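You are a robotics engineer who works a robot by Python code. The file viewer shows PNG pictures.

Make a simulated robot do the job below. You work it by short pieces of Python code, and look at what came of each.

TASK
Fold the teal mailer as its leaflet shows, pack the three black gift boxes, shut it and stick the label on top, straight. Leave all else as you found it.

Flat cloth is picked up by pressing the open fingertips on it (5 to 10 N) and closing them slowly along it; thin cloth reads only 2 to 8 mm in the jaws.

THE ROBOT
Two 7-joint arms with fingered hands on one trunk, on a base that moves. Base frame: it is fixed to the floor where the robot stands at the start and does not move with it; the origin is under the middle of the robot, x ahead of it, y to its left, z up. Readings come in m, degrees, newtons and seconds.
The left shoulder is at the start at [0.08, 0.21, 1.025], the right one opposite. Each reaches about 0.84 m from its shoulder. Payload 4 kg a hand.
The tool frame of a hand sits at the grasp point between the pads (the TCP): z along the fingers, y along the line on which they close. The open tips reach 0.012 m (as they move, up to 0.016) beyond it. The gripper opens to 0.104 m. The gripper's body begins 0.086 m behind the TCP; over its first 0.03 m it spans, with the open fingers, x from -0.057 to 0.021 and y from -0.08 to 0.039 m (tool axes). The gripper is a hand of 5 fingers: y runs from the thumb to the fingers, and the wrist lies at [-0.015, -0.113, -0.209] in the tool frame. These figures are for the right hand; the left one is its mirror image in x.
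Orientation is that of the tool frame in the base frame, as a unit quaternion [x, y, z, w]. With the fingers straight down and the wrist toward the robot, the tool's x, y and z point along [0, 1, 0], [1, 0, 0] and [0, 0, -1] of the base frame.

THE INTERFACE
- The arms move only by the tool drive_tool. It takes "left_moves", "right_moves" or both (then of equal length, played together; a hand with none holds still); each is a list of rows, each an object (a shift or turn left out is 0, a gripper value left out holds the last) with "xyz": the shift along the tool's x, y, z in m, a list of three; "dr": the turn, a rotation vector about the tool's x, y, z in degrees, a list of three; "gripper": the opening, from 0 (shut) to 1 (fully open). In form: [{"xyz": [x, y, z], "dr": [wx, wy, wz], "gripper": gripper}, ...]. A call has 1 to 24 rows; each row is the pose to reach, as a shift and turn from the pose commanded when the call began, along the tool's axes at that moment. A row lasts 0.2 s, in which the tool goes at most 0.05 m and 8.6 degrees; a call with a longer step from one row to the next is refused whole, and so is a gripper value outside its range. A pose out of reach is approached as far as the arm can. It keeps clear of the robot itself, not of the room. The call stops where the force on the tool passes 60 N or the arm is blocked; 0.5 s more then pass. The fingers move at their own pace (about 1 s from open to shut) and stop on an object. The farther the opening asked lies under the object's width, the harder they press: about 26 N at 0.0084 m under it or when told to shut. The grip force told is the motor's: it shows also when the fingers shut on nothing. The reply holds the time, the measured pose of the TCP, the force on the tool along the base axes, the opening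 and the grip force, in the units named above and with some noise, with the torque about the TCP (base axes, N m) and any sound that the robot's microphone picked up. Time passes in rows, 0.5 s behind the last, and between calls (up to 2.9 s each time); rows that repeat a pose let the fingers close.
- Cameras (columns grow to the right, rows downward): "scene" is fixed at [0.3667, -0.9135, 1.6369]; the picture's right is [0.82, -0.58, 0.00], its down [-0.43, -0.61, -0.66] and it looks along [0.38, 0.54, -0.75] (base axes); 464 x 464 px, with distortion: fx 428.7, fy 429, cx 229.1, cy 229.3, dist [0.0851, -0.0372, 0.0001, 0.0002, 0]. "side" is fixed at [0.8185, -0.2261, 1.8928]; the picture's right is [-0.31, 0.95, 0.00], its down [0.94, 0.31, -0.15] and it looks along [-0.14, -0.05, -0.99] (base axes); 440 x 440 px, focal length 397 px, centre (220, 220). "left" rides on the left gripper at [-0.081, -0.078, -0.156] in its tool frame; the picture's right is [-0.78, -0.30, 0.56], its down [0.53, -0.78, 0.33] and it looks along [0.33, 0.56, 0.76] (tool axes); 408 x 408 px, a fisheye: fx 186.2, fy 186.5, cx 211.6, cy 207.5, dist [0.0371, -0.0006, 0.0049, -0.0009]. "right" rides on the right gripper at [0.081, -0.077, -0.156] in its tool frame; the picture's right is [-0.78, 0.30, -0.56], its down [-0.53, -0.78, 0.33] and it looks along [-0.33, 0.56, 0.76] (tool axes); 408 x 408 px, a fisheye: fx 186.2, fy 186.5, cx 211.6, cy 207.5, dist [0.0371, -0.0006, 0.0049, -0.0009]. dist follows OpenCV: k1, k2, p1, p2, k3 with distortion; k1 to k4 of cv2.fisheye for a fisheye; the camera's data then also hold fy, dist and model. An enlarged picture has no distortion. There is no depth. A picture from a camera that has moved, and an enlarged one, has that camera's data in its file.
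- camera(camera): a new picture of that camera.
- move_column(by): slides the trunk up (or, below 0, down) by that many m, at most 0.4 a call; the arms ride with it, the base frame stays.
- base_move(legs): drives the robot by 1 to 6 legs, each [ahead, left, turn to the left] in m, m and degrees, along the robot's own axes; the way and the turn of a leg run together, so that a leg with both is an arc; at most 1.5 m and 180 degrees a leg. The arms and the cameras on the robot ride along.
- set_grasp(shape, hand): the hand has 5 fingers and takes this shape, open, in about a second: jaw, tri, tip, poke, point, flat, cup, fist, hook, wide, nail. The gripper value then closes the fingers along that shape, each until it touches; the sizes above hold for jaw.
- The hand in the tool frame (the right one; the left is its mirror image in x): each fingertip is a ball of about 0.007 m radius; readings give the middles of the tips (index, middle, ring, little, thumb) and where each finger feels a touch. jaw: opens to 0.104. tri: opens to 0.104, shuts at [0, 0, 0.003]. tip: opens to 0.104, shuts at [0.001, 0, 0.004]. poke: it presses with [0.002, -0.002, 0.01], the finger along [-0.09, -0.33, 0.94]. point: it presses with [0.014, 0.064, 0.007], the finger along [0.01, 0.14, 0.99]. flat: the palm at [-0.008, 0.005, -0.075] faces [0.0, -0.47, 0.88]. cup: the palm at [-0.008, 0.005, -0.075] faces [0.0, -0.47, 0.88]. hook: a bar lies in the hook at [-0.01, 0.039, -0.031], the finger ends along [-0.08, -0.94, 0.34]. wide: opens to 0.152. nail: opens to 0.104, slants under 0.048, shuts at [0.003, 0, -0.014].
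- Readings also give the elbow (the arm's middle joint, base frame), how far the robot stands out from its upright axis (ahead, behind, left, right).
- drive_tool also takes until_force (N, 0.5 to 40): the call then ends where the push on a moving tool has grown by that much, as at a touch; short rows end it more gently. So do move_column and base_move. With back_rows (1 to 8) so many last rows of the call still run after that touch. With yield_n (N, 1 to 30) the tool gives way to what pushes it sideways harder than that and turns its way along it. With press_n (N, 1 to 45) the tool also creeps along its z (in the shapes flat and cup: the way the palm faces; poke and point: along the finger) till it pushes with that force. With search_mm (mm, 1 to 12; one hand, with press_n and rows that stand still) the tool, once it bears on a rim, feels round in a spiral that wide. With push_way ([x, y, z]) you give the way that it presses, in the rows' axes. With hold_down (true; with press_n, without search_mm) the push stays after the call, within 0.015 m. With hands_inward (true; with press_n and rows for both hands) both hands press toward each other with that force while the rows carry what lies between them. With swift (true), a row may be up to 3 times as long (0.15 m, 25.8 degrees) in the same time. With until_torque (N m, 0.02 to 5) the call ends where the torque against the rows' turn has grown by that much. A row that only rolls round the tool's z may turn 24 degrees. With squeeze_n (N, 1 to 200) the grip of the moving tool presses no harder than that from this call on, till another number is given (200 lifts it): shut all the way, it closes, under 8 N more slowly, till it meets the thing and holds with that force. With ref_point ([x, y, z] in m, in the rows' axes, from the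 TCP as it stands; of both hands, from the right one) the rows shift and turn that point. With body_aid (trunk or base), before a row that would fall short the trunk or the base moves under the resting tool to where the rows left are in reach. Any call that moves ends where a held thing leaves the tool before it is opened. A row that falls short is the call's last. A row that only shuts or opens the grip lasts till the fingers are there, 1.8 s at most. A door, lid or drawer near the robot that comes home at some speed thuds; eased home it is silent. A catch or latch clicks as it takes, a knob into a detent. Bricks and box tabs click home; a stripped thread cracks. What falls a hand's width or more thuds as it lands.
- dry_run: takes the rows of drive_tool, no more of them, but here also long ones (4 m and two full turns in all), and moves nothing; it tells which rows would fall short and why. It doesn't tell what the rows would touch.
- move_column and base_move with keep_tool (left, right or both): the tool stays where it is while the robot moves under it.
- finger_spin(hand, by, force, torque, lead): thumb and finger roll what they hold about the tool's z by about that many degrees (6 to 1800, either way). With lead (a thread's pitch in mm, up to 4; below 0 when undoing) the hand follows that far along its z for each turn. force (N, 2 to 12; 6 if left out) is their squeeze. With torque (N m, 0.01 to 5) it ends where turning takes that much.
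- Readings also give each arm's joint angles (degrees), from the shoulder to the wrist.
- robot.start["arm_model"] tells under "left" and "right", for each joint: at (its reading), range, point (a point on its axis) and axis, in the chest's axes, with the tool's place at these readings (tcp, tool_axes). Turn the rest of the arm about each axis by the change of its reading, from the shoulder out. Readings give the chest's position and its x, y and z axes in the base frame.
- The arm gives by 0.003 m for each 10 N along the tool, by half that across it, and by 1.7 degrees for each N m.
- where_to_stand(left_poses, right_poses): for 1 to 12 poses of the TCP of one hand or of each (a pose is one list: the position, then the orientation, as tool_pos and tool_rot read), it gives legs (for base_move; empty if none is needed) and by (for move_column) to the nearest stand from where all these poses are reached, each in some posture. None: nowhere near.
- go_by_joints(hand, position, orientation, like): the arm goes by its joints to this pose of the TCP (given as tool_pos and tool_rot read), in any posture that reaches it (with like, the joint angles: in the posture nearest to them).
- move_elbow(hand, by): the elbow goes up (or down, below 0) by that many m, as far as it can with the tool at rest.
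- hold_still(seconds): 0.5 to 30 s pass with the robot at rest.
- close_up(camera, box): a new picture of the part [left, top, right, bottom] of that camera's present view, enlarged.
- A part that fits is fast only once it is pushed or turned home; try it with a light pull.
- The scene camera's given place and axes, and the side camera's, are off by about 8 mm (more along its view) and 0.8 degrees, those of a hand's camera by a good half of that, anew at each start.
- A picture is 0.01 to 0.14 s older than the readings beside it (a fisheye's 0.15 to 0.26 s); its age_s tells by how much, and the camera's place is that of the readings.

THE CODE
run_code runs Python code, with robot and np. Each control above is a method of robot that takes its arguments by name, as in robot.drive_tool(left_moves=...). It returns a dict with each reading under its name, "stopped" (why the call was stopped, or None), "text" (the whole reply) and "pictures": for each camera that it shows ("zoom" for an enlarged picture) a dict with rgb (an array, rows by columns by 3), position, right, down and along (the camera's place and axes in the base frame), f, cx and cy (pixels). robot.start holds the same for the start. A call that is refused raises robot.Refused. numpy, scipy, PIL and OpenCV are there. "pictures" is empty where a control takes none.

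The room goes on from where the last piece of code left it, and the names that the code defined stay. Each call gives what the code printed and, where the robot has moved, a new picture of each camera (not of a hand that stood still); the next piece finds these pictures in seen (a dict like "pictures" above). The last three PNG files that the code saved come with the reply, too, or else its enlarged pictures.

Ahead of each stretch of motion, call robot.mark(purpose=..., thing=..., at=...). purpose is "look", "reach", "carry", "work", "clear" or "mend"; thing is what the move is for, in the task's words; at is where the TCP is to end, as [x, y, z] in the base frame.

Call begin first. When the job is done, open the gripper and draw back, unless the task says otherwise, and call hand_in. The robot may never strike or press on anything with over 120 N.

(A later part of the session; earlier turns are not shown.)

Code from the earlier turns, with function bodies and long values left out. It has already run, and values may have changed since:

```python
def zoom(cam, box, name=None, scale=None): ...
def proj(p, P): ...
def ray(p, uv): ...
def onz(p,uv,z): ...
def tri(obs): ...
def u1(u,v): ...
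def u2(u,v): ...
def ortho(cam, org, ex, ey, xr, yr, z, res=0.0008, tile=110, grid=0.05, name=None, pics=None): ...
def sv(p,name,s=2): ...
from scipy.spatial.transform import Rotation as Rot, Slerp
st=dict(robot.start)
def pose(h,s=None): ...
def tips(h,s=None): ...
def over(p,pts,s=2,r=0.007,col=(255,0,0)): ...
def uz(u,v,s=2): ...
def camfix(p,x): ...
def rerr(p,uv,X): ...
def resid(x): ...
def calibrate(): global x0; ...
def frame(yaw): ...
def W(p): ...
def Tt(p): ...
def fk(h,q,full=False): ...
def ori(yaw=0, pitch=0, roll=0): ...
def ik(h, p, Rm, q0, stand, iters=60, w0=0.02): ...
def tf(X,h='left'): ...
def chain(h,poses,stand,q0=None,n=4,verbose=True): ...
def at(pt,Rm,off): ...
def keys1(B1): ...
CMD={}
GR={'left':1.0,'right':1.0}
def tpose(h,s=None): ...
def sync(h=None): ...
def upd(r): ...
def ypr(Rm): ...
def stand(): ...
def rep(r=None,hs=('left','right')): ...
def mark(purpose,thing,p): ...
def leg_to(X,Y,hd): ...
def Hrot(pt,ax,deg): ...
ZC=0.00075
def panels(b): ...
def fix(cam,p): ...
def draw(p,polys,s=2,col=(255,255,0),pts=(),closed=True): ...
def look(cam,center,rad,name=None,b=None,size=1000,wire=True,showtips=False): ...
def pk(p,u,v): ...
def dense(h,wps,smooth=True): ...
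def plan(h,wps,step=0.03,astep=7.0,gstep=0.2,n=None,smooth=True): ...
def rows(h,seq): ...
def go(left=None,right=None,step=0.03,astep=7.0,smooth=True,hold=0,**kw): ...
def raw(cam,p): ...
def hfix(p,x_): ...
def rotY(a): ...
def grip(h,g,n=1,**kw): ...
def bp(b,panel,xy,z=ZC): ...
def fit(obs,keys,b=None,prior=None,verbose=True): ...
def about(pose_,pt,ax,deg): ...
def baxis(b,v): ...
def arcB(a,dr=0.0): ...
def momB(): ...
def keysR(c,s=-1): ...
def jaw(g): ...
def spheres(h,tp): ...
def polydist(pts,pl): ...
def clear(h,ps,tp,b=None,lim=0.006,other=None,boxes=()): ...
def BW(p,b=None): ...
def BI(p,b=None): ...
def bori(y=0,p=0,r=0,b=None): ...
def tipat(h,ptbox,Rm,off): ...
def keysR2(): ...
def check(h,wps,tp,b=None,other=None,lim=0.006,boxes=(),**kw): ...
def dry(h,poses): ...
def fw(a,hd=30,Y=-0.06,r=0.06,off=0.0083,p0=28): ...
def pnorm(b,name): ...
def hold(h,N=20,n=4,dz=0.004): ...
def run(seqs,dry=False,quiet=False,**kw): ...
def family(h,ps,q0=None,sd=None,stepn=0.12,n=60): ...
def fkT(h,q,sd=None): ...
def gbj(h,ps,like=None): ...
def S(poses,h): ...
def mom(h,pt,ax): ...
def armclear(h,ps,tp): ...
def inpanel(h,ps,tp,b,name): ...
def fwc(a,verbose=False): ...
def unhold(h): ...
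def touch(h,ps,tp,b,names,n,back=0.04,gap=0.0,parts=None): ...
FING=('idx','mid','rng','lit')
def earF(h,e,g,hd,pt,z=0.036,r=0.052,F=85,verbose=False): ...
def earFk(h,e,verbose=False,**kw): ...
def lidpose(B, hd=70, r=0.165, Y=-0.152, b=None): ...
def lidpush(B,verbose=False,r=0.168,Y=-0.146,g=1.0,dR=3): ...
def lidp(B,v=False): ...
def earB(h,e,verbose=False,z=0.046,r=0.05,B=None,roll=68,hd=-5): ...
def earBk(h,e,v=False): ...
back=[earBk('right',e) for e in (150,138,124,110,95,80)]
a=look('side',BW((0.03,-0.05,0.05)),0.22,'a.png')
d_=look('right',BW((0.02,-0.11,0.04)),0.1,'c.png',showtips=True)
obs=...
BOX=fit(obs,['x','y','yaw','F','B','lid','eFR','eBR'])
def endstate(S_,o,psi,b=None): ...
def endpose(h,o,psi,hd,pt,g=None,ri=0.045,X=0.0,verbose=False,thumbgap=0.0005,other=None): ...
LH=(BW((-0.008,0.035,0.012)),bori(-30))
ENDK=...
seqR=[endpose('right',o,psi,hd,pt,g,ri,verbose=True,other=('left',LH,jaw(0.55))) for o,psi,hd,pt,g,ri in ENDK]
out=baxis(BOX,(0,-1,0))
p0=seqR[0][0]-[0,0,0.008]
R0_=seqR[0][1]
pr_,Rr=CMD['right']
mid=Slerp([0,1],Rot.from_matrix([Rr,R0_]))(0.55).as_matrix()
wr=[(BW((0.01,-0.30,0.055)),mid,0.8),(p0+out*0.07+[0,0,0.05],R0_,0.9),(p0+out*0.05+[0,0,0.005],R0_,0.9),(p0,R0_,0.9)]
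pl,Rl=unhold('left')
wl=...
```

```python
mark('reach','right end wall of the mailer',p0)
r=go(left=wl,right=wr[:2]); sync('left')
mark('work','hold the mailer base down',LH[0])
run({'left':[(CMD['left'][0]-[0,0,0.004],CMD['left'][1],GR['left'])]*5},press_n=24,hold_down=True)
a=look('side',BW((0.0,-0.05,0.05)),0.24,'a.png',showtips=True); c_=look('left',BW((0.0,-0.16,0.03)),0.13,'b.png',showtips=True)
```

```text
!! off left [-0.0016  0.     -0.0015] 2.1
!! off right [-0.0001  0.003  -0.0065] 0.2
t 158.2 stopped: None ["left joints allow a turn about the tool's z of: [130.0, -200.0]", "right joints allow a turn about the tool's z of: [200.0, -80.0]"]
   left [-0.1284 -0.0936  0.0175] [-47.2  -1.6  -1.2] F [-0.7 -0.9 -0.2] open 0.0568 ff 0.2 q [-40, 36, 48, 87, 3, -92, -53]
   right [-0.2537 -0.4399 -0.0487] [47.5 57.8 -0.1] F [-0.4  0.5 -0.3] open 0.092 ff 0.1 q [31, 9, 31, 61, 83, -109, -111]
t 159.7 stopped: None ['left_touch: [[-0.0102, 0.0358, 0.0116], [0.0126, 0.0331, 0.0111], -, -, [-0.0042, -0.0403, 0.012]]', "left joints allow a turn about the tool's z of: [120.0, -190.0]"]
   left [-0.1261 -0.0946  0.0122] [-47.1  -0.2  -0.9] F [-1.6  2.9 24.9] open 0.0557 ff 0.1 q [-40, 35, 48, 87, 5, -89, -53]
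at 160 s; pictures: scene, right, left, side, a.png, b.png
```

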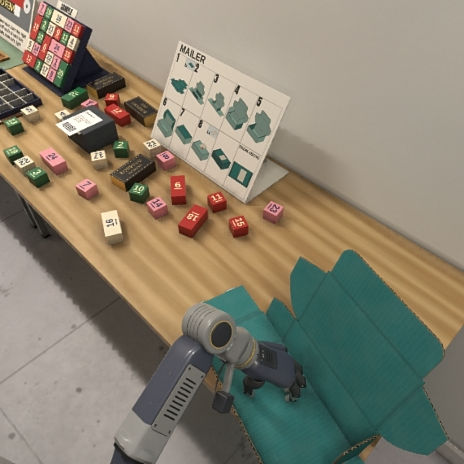

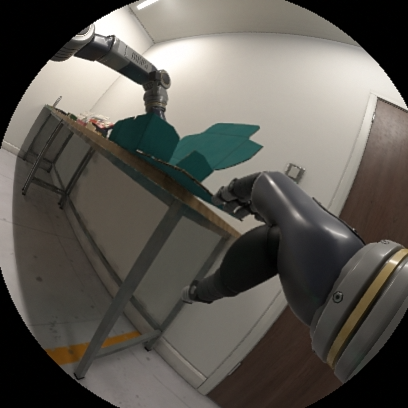

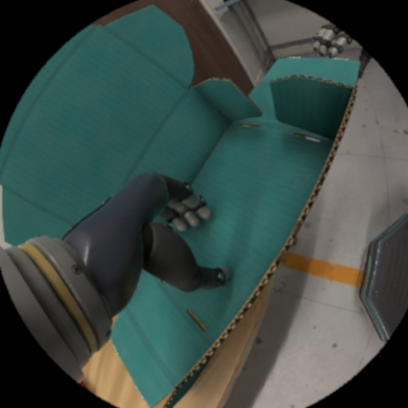

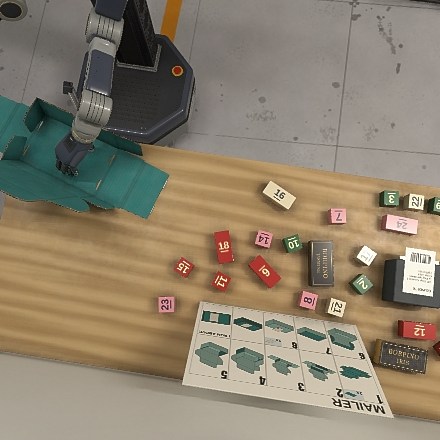

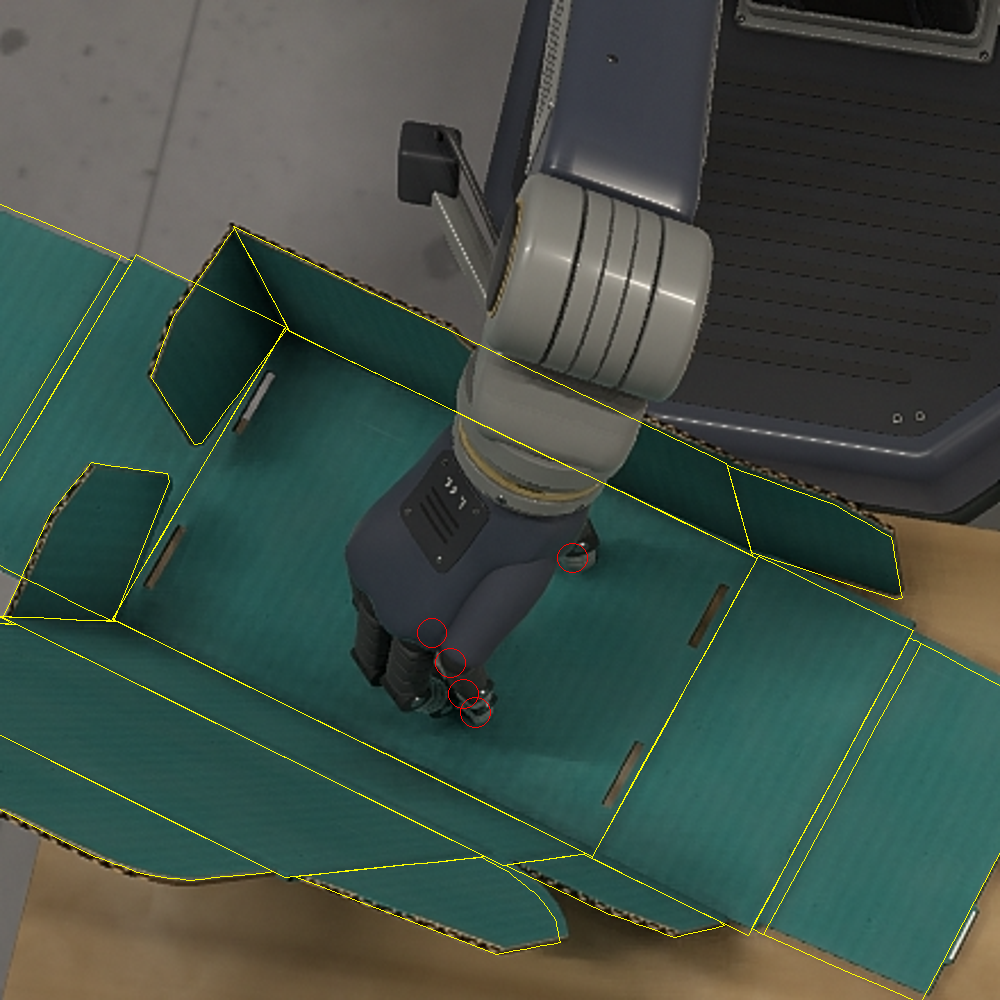

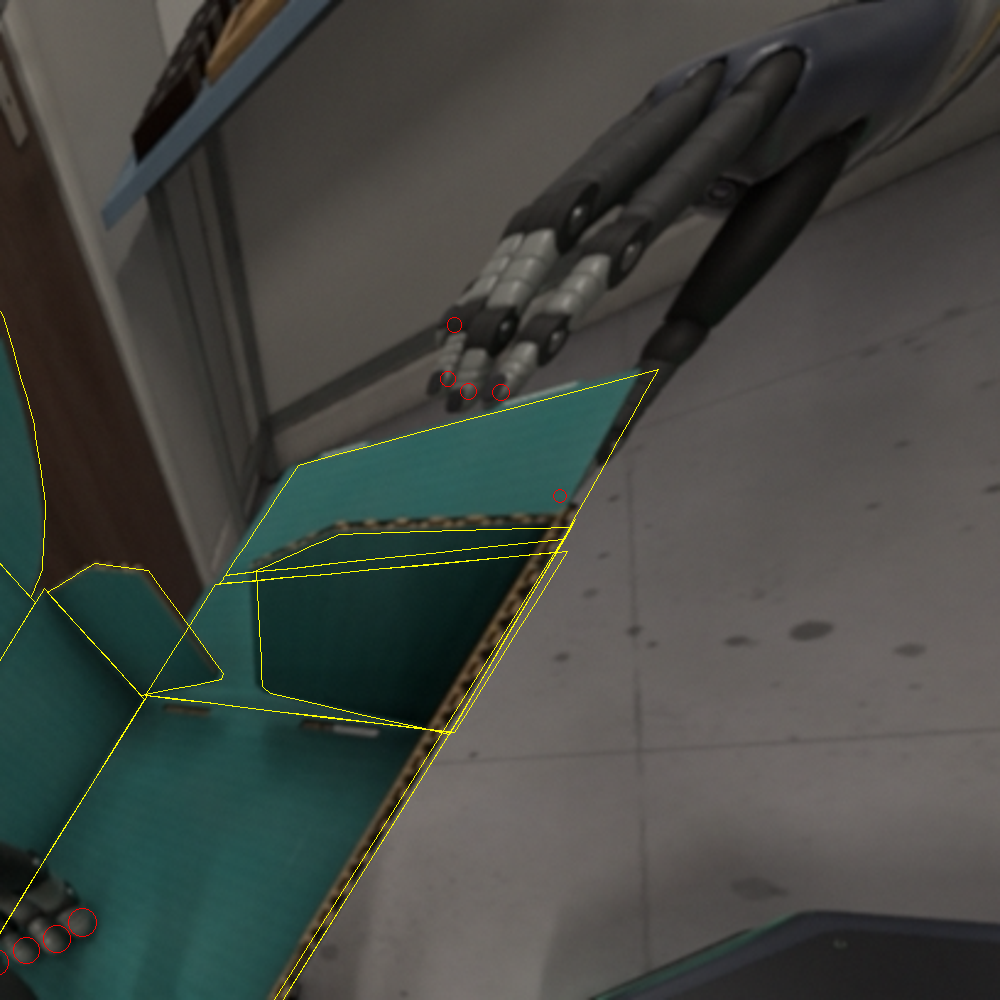

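```python
def dens(seq,k=2):
    o=[seq[0]]
    for a_,b_ in zip(seq[:-1],seq[1:]):
        sl=Slerp([0,1],Rot.from_matrix([a_[1],b_[1]]))
        for t in np.arange(1,k+1)/k: o.append((a_[0]*(1-t)+b_[0]*t,sl(t).as_matrix(),a_[2]*(1-t)+b_[2]*t))
    return o
seq=plan('right',wr[2:],step=0.025)+dens(seqR[:10],2)
if run({'right':seq},dry=True):
    mark('work','right end wall of the mailer',seqR[9][0])
    run({'right':seq})
BOX=endstate('R',93,35)
a=look('side',BW((0.0,-0.08,0.07)),0.18,'a.png',showtips=True); c_=look('left',BW((0.0,-0.12,0.07)),0.13,'b.png',showtips=True); d_=look('right',BW((0.0,-0.12,0.07)),0.13,'c.png',showtips=True)
```

```text
23 rows; dry: ['every row is in reach']
!! off right [-0.0026 -0.0053  0.0068] 0.3
t 164.8 stopped: None ['left_touch: [[-0.0096, 0.0367, 0.0121], [0.0108, 0.0338, 0.0114], -, -, [-0.0035, -0.0409, 0.012]]', 'right_touch: [[0.0097, 0.0371, 0.0123], [-0.0075, 0.0347, 0.0126], -, -, -]', "right joints allow a turn about the tool's z of: [150.0, -130.0]"]
   right [-0.1798 -0.248   0.1095] [72.3 47.3  0. ] F [-0.8 -2.1  0.4] open 0.0558 ff 0.1 q [7, 18, 12, 88, 81, -94, -74]
at 165 s; pictures: scene, right, side, a.png, b.png, c.png
```

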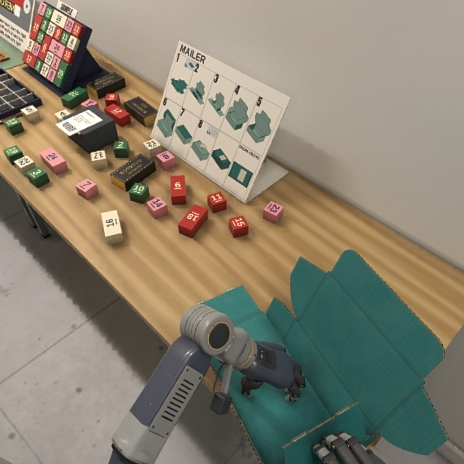

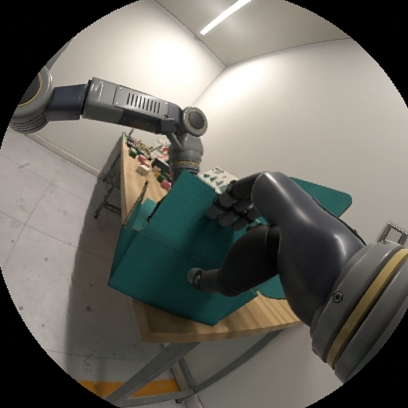

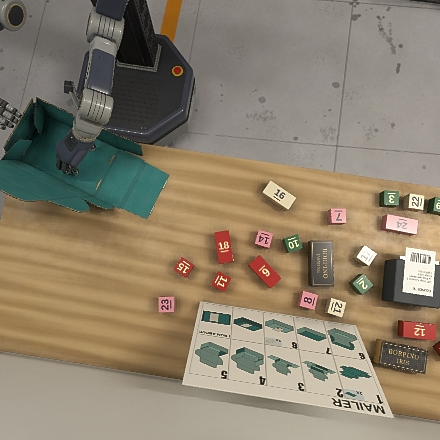

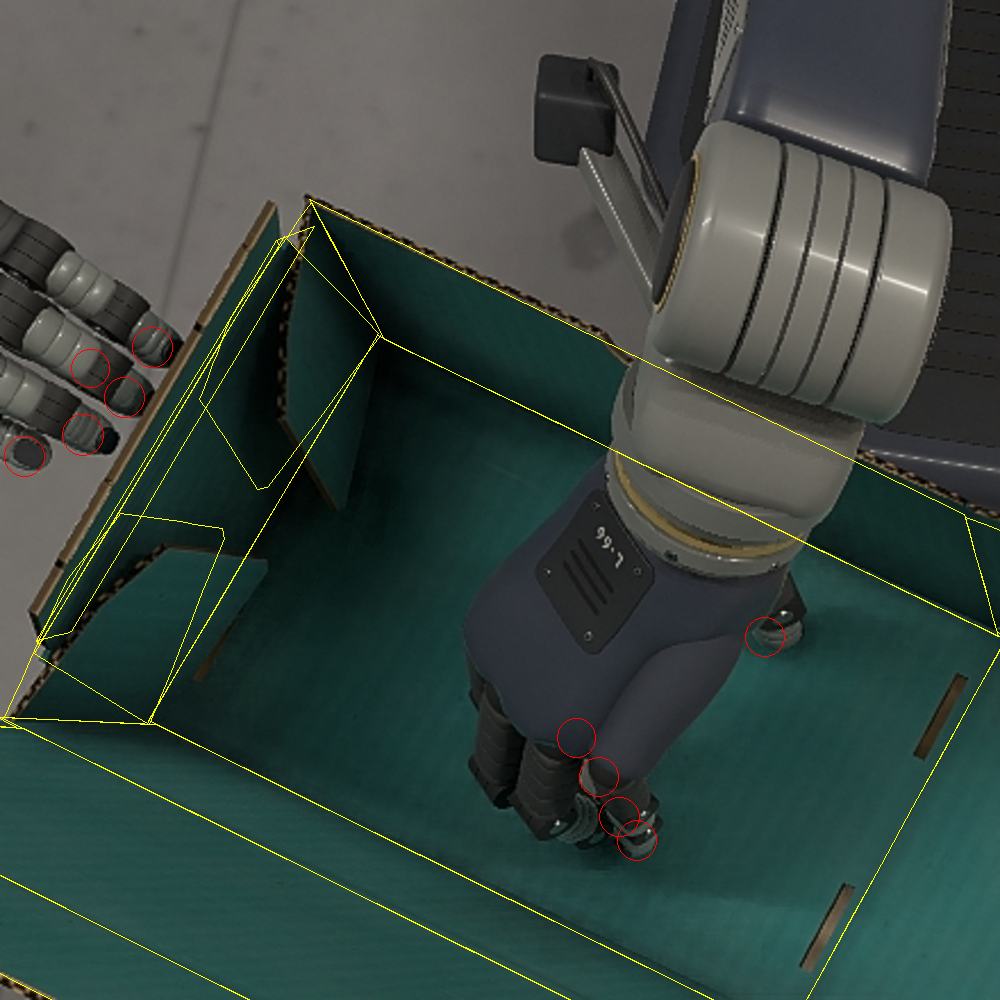

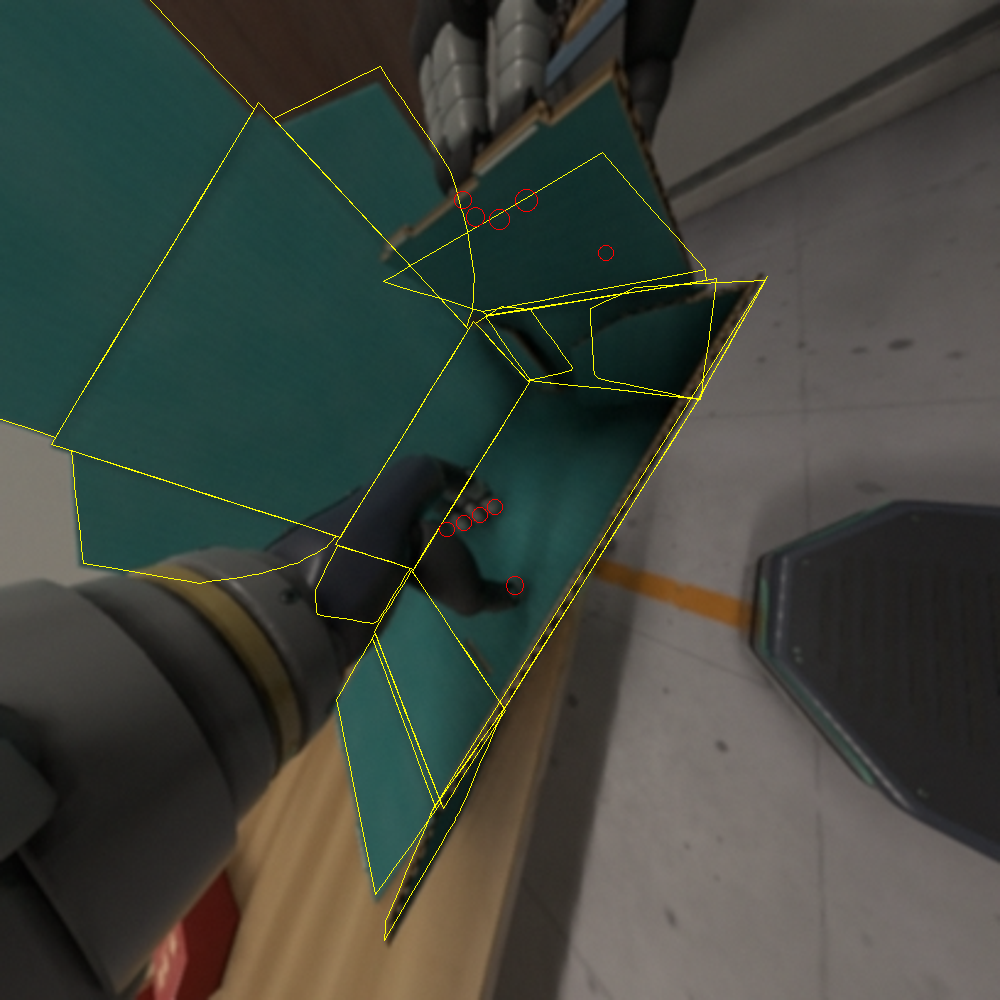

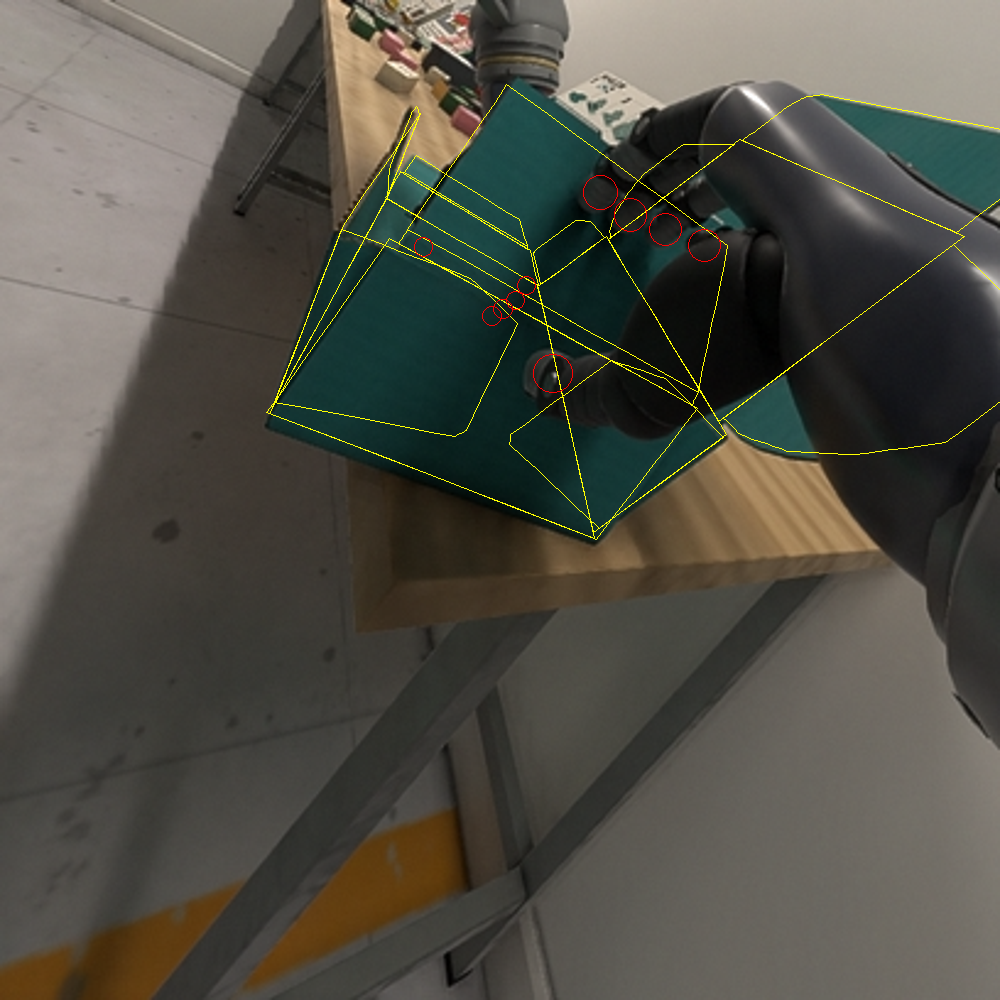

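```python
import inspect
upd(robot.hold_still(seconds=0.5)) if False else None
rep(); print(st['last']['text'])
c=BW([0,-0.12,0.06])
pa=look('side',c,0.14,'a.png',showtips=True); pb=look('scene',c,0.14,'b.png',showtips=True); pc=look('left',c,0.14,'c.png',showtips=True)
for i,(p,Rm,g) in enumerate(seqR): print(i,ENDK[i][:2],np.round(p,4),ypr(Rm),round(g,2))
```

```text
t 164.8 stopped: None ['left_touch: [[-0.0096, 0.0367, 0.0121], [0.0108, 0.0338, 0.0114], -, -, [-0.0035, -0.0409, 0.012]]', 'right_touch: [[0.0097, 0.0371, 0.0123], [-0.0075, 0.0347, 0.0126], -, -, -]', "right joints allow a turn about the tool's z of: [150.0, -130.0]"]
   left [-0.1273 -0.0933  0.0122] [-47.1  -0.1  -0.5] F [-4.9  4.5 24.2] open 0.0568 ff 0.0 q [-40, 34, 48, 87, 5, -89, -53]
   right [-0.1798 -0.248   0.1095] [72.3 47.3  0. ] F [-0.8 -2.1  0.4] open 0.0558 ff 0.1 q [7, 18, 12, 88, 81, -94, -74]
time: 164.8
left_tool_pos: [0.6131, -0.6991, 0.8149]
left_tool_rot: [0.896, 0.445, -0.004, 0.001]
left_force: [-5.6, 3.6, 24.2]
left_still pressing with: 24
left_ft_torque: [-0.3, -0.62, 0.05]
left_opening: 0.0568
left_finger_force: 0.0
left_shape: jaw
left_fingertips: [[-0.0061, 0.0348, 0.0047], [0.0104, 0.0353, 0.0028], [0.0275, 0.0362, -0.0007], [0.0416, 0.0342, -0.01], [0.0, -0.0358, 0.0029]]
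left_touch: [[-0.0096, 0.0367, 0.0121], [0.0108, 0.0338, 0.0114], -, -, [-0.0035, -0.0409, 0.012]]
left_joint angles: [-40.3, 34.4, 48.1, 87.2, 4.6, -88.9, -53.2]
left_elbow: [0.2804, -0.7309, 0.9044]
right_tool_pos: [0.588, -0.8606, 0.9122]
right_tool_rot: [0.062, 0.914, 0.4, 0.027]
right_force: [-0.4, -2.2, 0.4]
right_ft_torque: [0.06, 0.02, -0.02]
right_opening: 0.0558
right_finger_force: 0.1
right_shape: jaw
right_fingertips: [[0.006, 0.036, 0.004], [-0.0112, 0.0355, 0.0045], [-0.0275, 0.0367, 0.0001], [-0.0416, 0.034, -0.0097], [-0.0005, -0.0371, 0.0037]]
right_touch: [[0.0097, 0.0371, 0.0123], [-0.0075, 0.0347, 0.0126], -, -, -]
right_joint angles: [7.0, 17.8, 12.4, 88.3, 81.2, -94.0, -74.5]
right_elbow: [0.2942, -1.0394, 0.8689]
right joints allow a turn about the tool's z of: [150.0, -130.0]
trunk travel left (down, up): [-0.535, 0.305]
robot x, y, heading: [0.1089, -0.8539, 9.4]
stands out: [0.595, 0.27, 0.3, 0.361]
chest position: [0.1061, -0.8541, 1.1606]
chest axes: [[0.986, 0.167, 0.001], [-0.167, 0.986, 0.0006], [-0.0009, -0.0007, 1.0]]
0 (0, 0) [-0.2325 -0.3762 -0.0842] [47.4 58.   0. ] 0.9
1 (10, 6) [-0.2344 -0.3819 -0.0486] [47.4 58.   0. ] 0.9
2 (22, 10) [-0.2315 -0.3781 -0.0077] [50.4 57.   0. ] 0.85
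3 (35, 12) [-0.2255 -0.3656  0.029 ] [54.4 56.   0. ] 0.8
4 (48, 12) [-0.2179 -0.3485  0.057 ] [58.4 55.   0. ] 0.75
5 (61, 12) [-0.209  -0.327   0.0791] [62.4 54.   0. ] 0.7
6 (74, 12) [-0.1988 -0.3013  0.0951] [66.4 53.   0. ] 0.65
7 (86, 12) [-0.1884 -0.275   0.1032] [70.4 52.   0. ] 0.6
8 (93, 20) [-0.1807 -0.2536  0.1047] [72.4 50.   0. ] 0.56
9 (93, 35) [-0.1772 -0.2427  0.1027] [72.4 47.  -0. ] 0.54
10 (93, 50) [-0.1742 -0.233   0.0977] [72.4 44.   0. ] 0.52
11 (92, 65) [-0.1726 -0.2281  0.091 ] [72.4 40.  -0. ] 0.52
12 (90, 80) [-0.172  -0.2262  0.0847] [72.4 35.   0. ] 0.5
13 (90, 95) [-0.1714 -0.2244  0.0751] [72.4 30.   0. ] 0.5
14 (90, 110) [-0.1713 -0.224   0.0664] [72.4 24.   0. ] 0.47
15 (90, 125) [-0.1716 -0.2251  0.0583] [72.4 18.   0. ] 0.42
16 (90, 140) [-0.1724 -0.2276  0.0512] [72.4 12.   0. ] 0.35
17 (90, 155) [-0.1736 -0.2313  0.0453] [72.4  6.   0. ] 0.26
18 (90, 168) [-0.1749 -0.2353  0.0411] [72.4  2.   0. ] 0.17
19 (90, 178) [-0.176  -0.2388  0.0387] [72.4 -0.   0. ] 0.1
at 165 s; pictures: a.png, b.png, c.png
```

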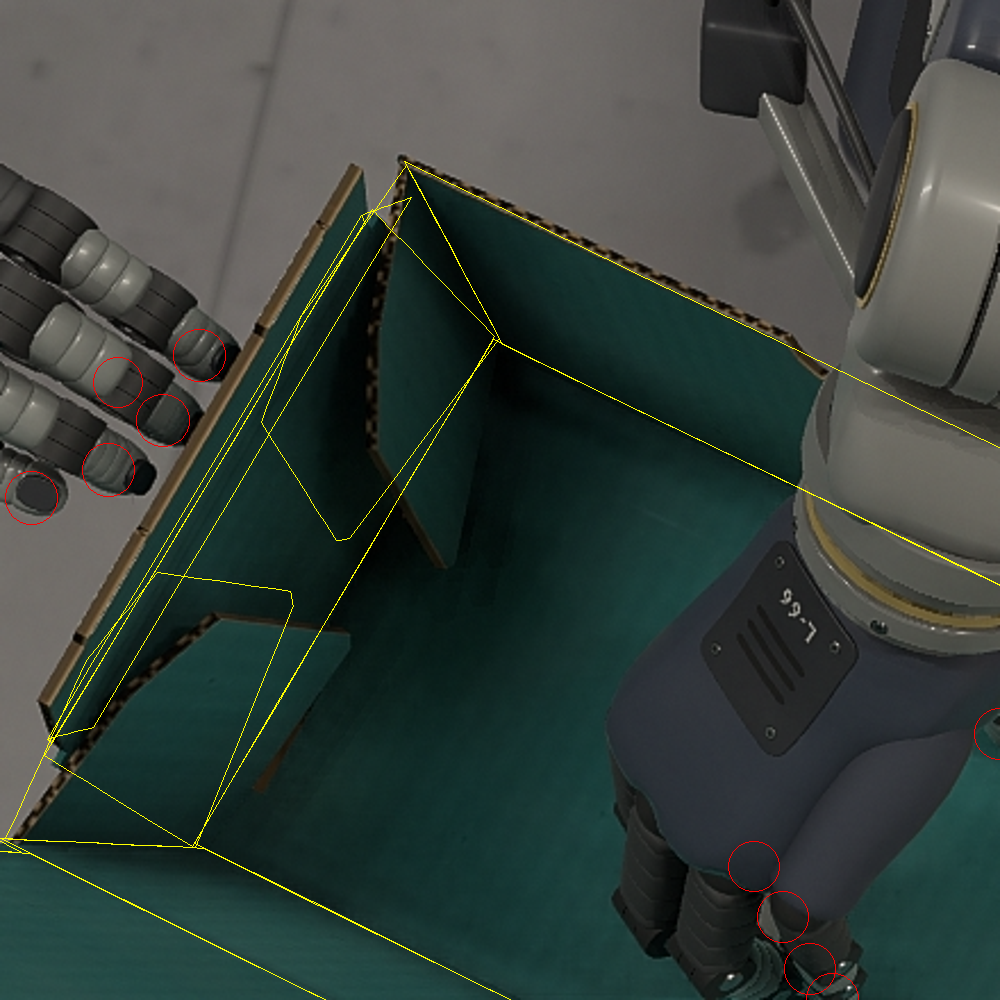

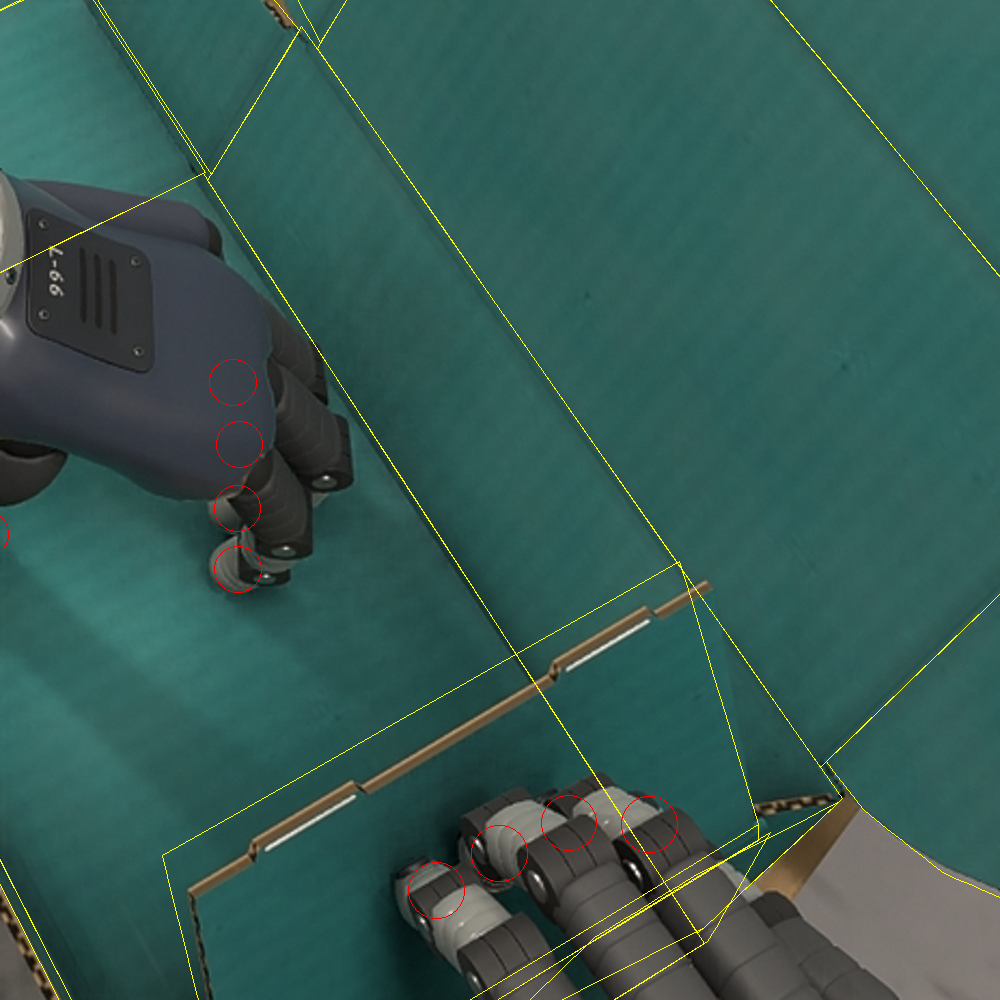

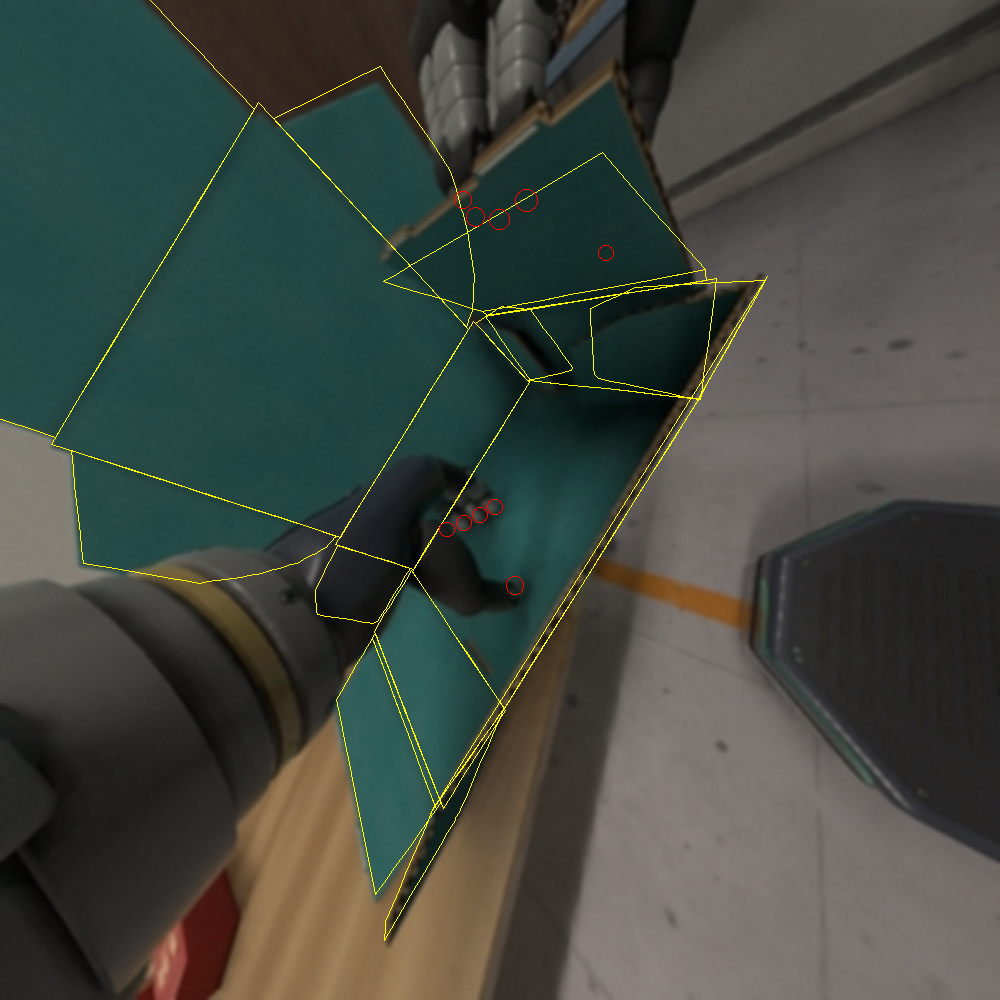

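```python
obs=[(pb,(190,892),'iR',(-0.0705,-0.283)),(pb,(709,585),'iR',(0.0705,-0.283)),(pa,(356,165),'iR',(-0.0705,-0.283)),(pa,(43,703),'iR',(0.0705,-0.283)),(pc,(616,64),'iR',(-0.0705,-0.283)),(pc,(385,259),'iR',(0.0705,-0.283)),(pc,(695,278),'iR',(-0.074,-0.207))]
b1=fit(obs,['oR','iR'],dict(BOX,sR=10,iR=10))
obs2=[(pa,(443,569),'eFR',(-0.0792,-0.190)),(pa,(373,453),'eFR',(-0.136,-0.1915)),(pa,(404,160),'eFR',(-0.152,-0.1197)),(pa,(349,633),'eBR',(0.081,-0.190)),(pa,(218,616),'eBR',(0.136,-0.1915)),(pa,(10,845),'eBR',(0.1525,-0.1197))]
b1=fit(obs2,['eFR','eBR','F','B'],b1)
print(BI(Tt(tips('right'))[1]), inpanel('right',tpose('right'),np.array(st['right_fingertips']),b1,'iR'))
pr=look('right',c,0.16,'c.png',b=b1,showtips=True); pa=look('side',c,0.14,'a.png',b=b1,showtips=True)
```

```text
{'oR': (94.6458, 0.9), 'iR': (13.6521, 1.9)}
res mm [1.2 0.5 1.4 0.8 0.9 2.3 2.5]
{'eFR': (113.1219, 0.7), 'eBR': (105.9418, 0.7), 'F': (77.6787, 0.5), 'B': (72.1431, 0.5)}
res mm [0.7 1.  1.2 0.9 0.5 1.3]
[-0.0006 -0.1008  0.1325] [[-0.0178 -0.2562 -0.0101]
 [-0.0006 -0.2556 -0.0097]
 [ 0.0157 -0.2578 -0.0137]
 [ 0.0297 -0.2576 -0.0239]
 [-0.0114 -0.1855 -0.0286]]
at 165 s; pictures: c.png, a.png
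```

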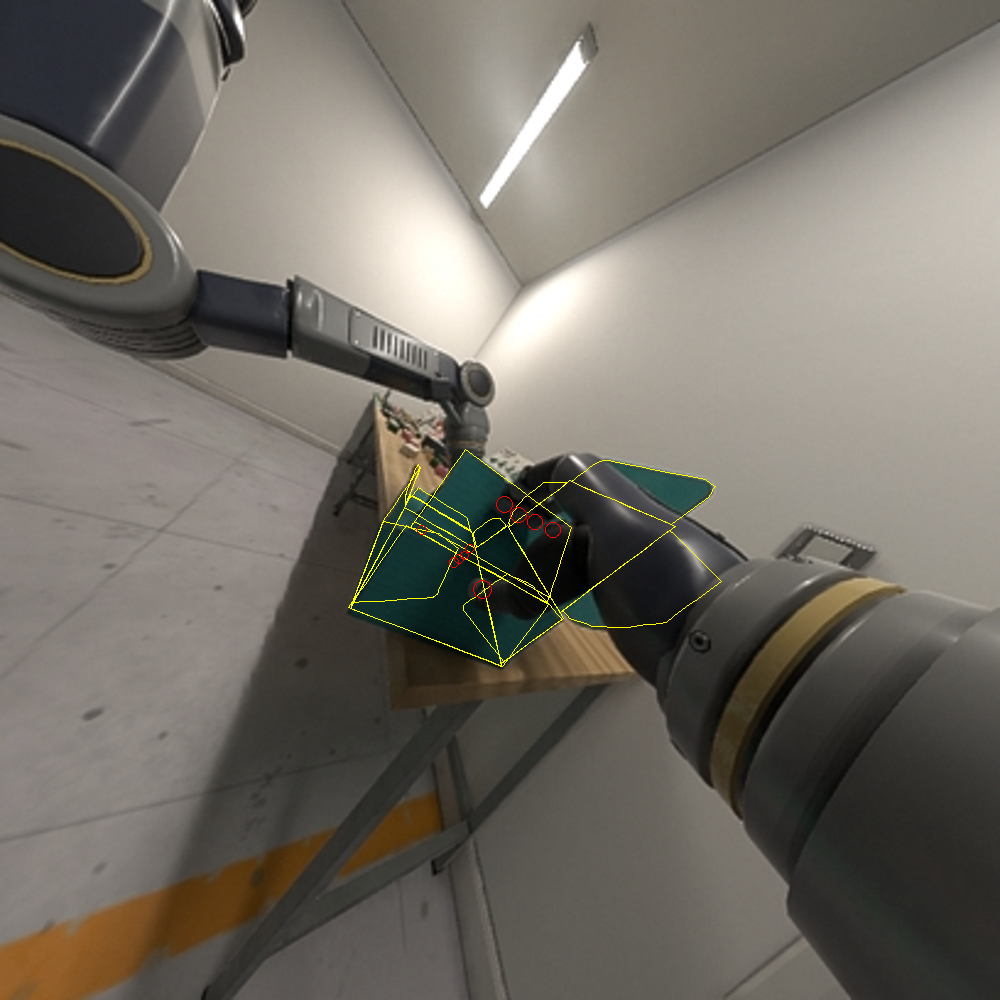

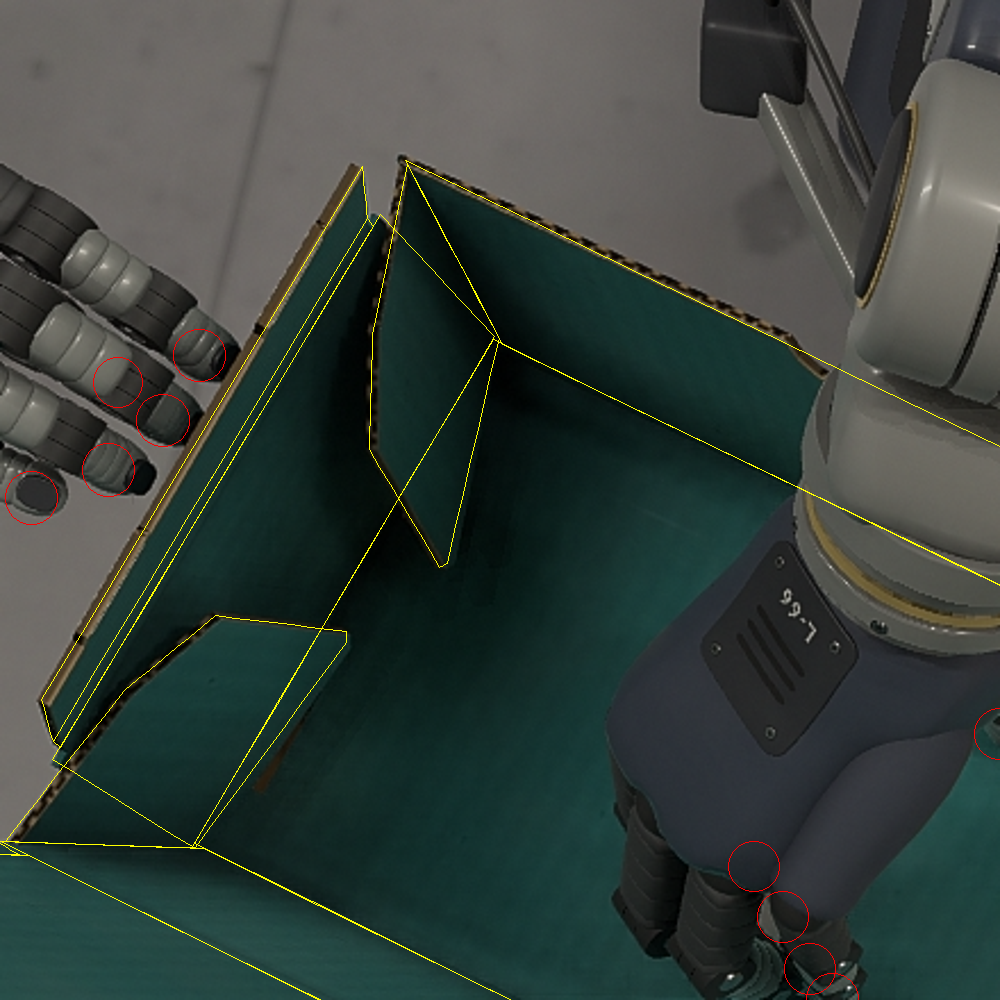

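```python
BOX.update({k:b1[k] for k in ('F','B')})
sync('right')
seq=dens([(CMD['right'][0],CMD['right'][1],GR['right'])]+seqR[10:14],2)[1:]
if run({'right':list(seq)},dry=True):
    mark('work','inner wall of the right end',seq[-1][0])
    r=run({'right':list(seq)})
    rep()
    b1=endstate('R',90,95)
    pa=look('side',c,0.14,'a.png',b=b1,showtips=True); pb=look('scene',c,0.14,'b.png',b=b1,showtips=True); pc=look('left',c,0.12,'c.png',b=b1,showtips=True)
```

```text
8 rows; dry: ['every row is in reach']
!! off right [0.0005 0.0015 0.005 ] 0.9
t 167.2 stopped: None ['left_touch: [[-0.0088, 0.0362, 0.012], [0.0124, 0.0327, 0.0111], -, -, [-0.0036, -0.037, 0.0118]]', 'right_touch: [[0.0096, 0.0343, 0.0117], [-0.0089, 0.0326, 0.0113], -, -, -]', "right joints allow a turn about the tool's z of: [280.0, -140.0]"]
   right [-0.1709 -0.2229  0.0801] [72.5 30.7 -0.5] F [-2.1 -3.6 11.9] open 0.0519 ff 0.1 q [4, 21, 6, 91, 64, -92, -67]
t 167.2 stopped: None ['left_touch: [[-0.0088, 0.0362, 0.012], [0.0124, 0.0327, 0.0111], -, -, [-0.0036, -0.037, 0.0118]]', 'right_touch: [[0.0096, 0.0343, 0.0117], [-0.0089, 0.0326, 0.0113], -, -, -]', "right joints allow a turn about the tool's z of: [280.0, -140.0]"]
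   left [-0.1264 -0.0954  0.0115] [-47.1   0.1  -0.9] F [ 0.9  0.6 22.9] open 0.0529 ff 0.8 q [-40, 35, 48, 87, 5, -89, -53]
   right [-0.1709 -0.2229  0.0801] [72.5 30.7 -0.5] F [-2.1 -3.6 11.9] open 0.0519 ff 0.1 q [4, 21, 6, 91, 64, -92, -67]
at 167 s; pictures: scene, right, left, side, a.png, b.png, c.png
```

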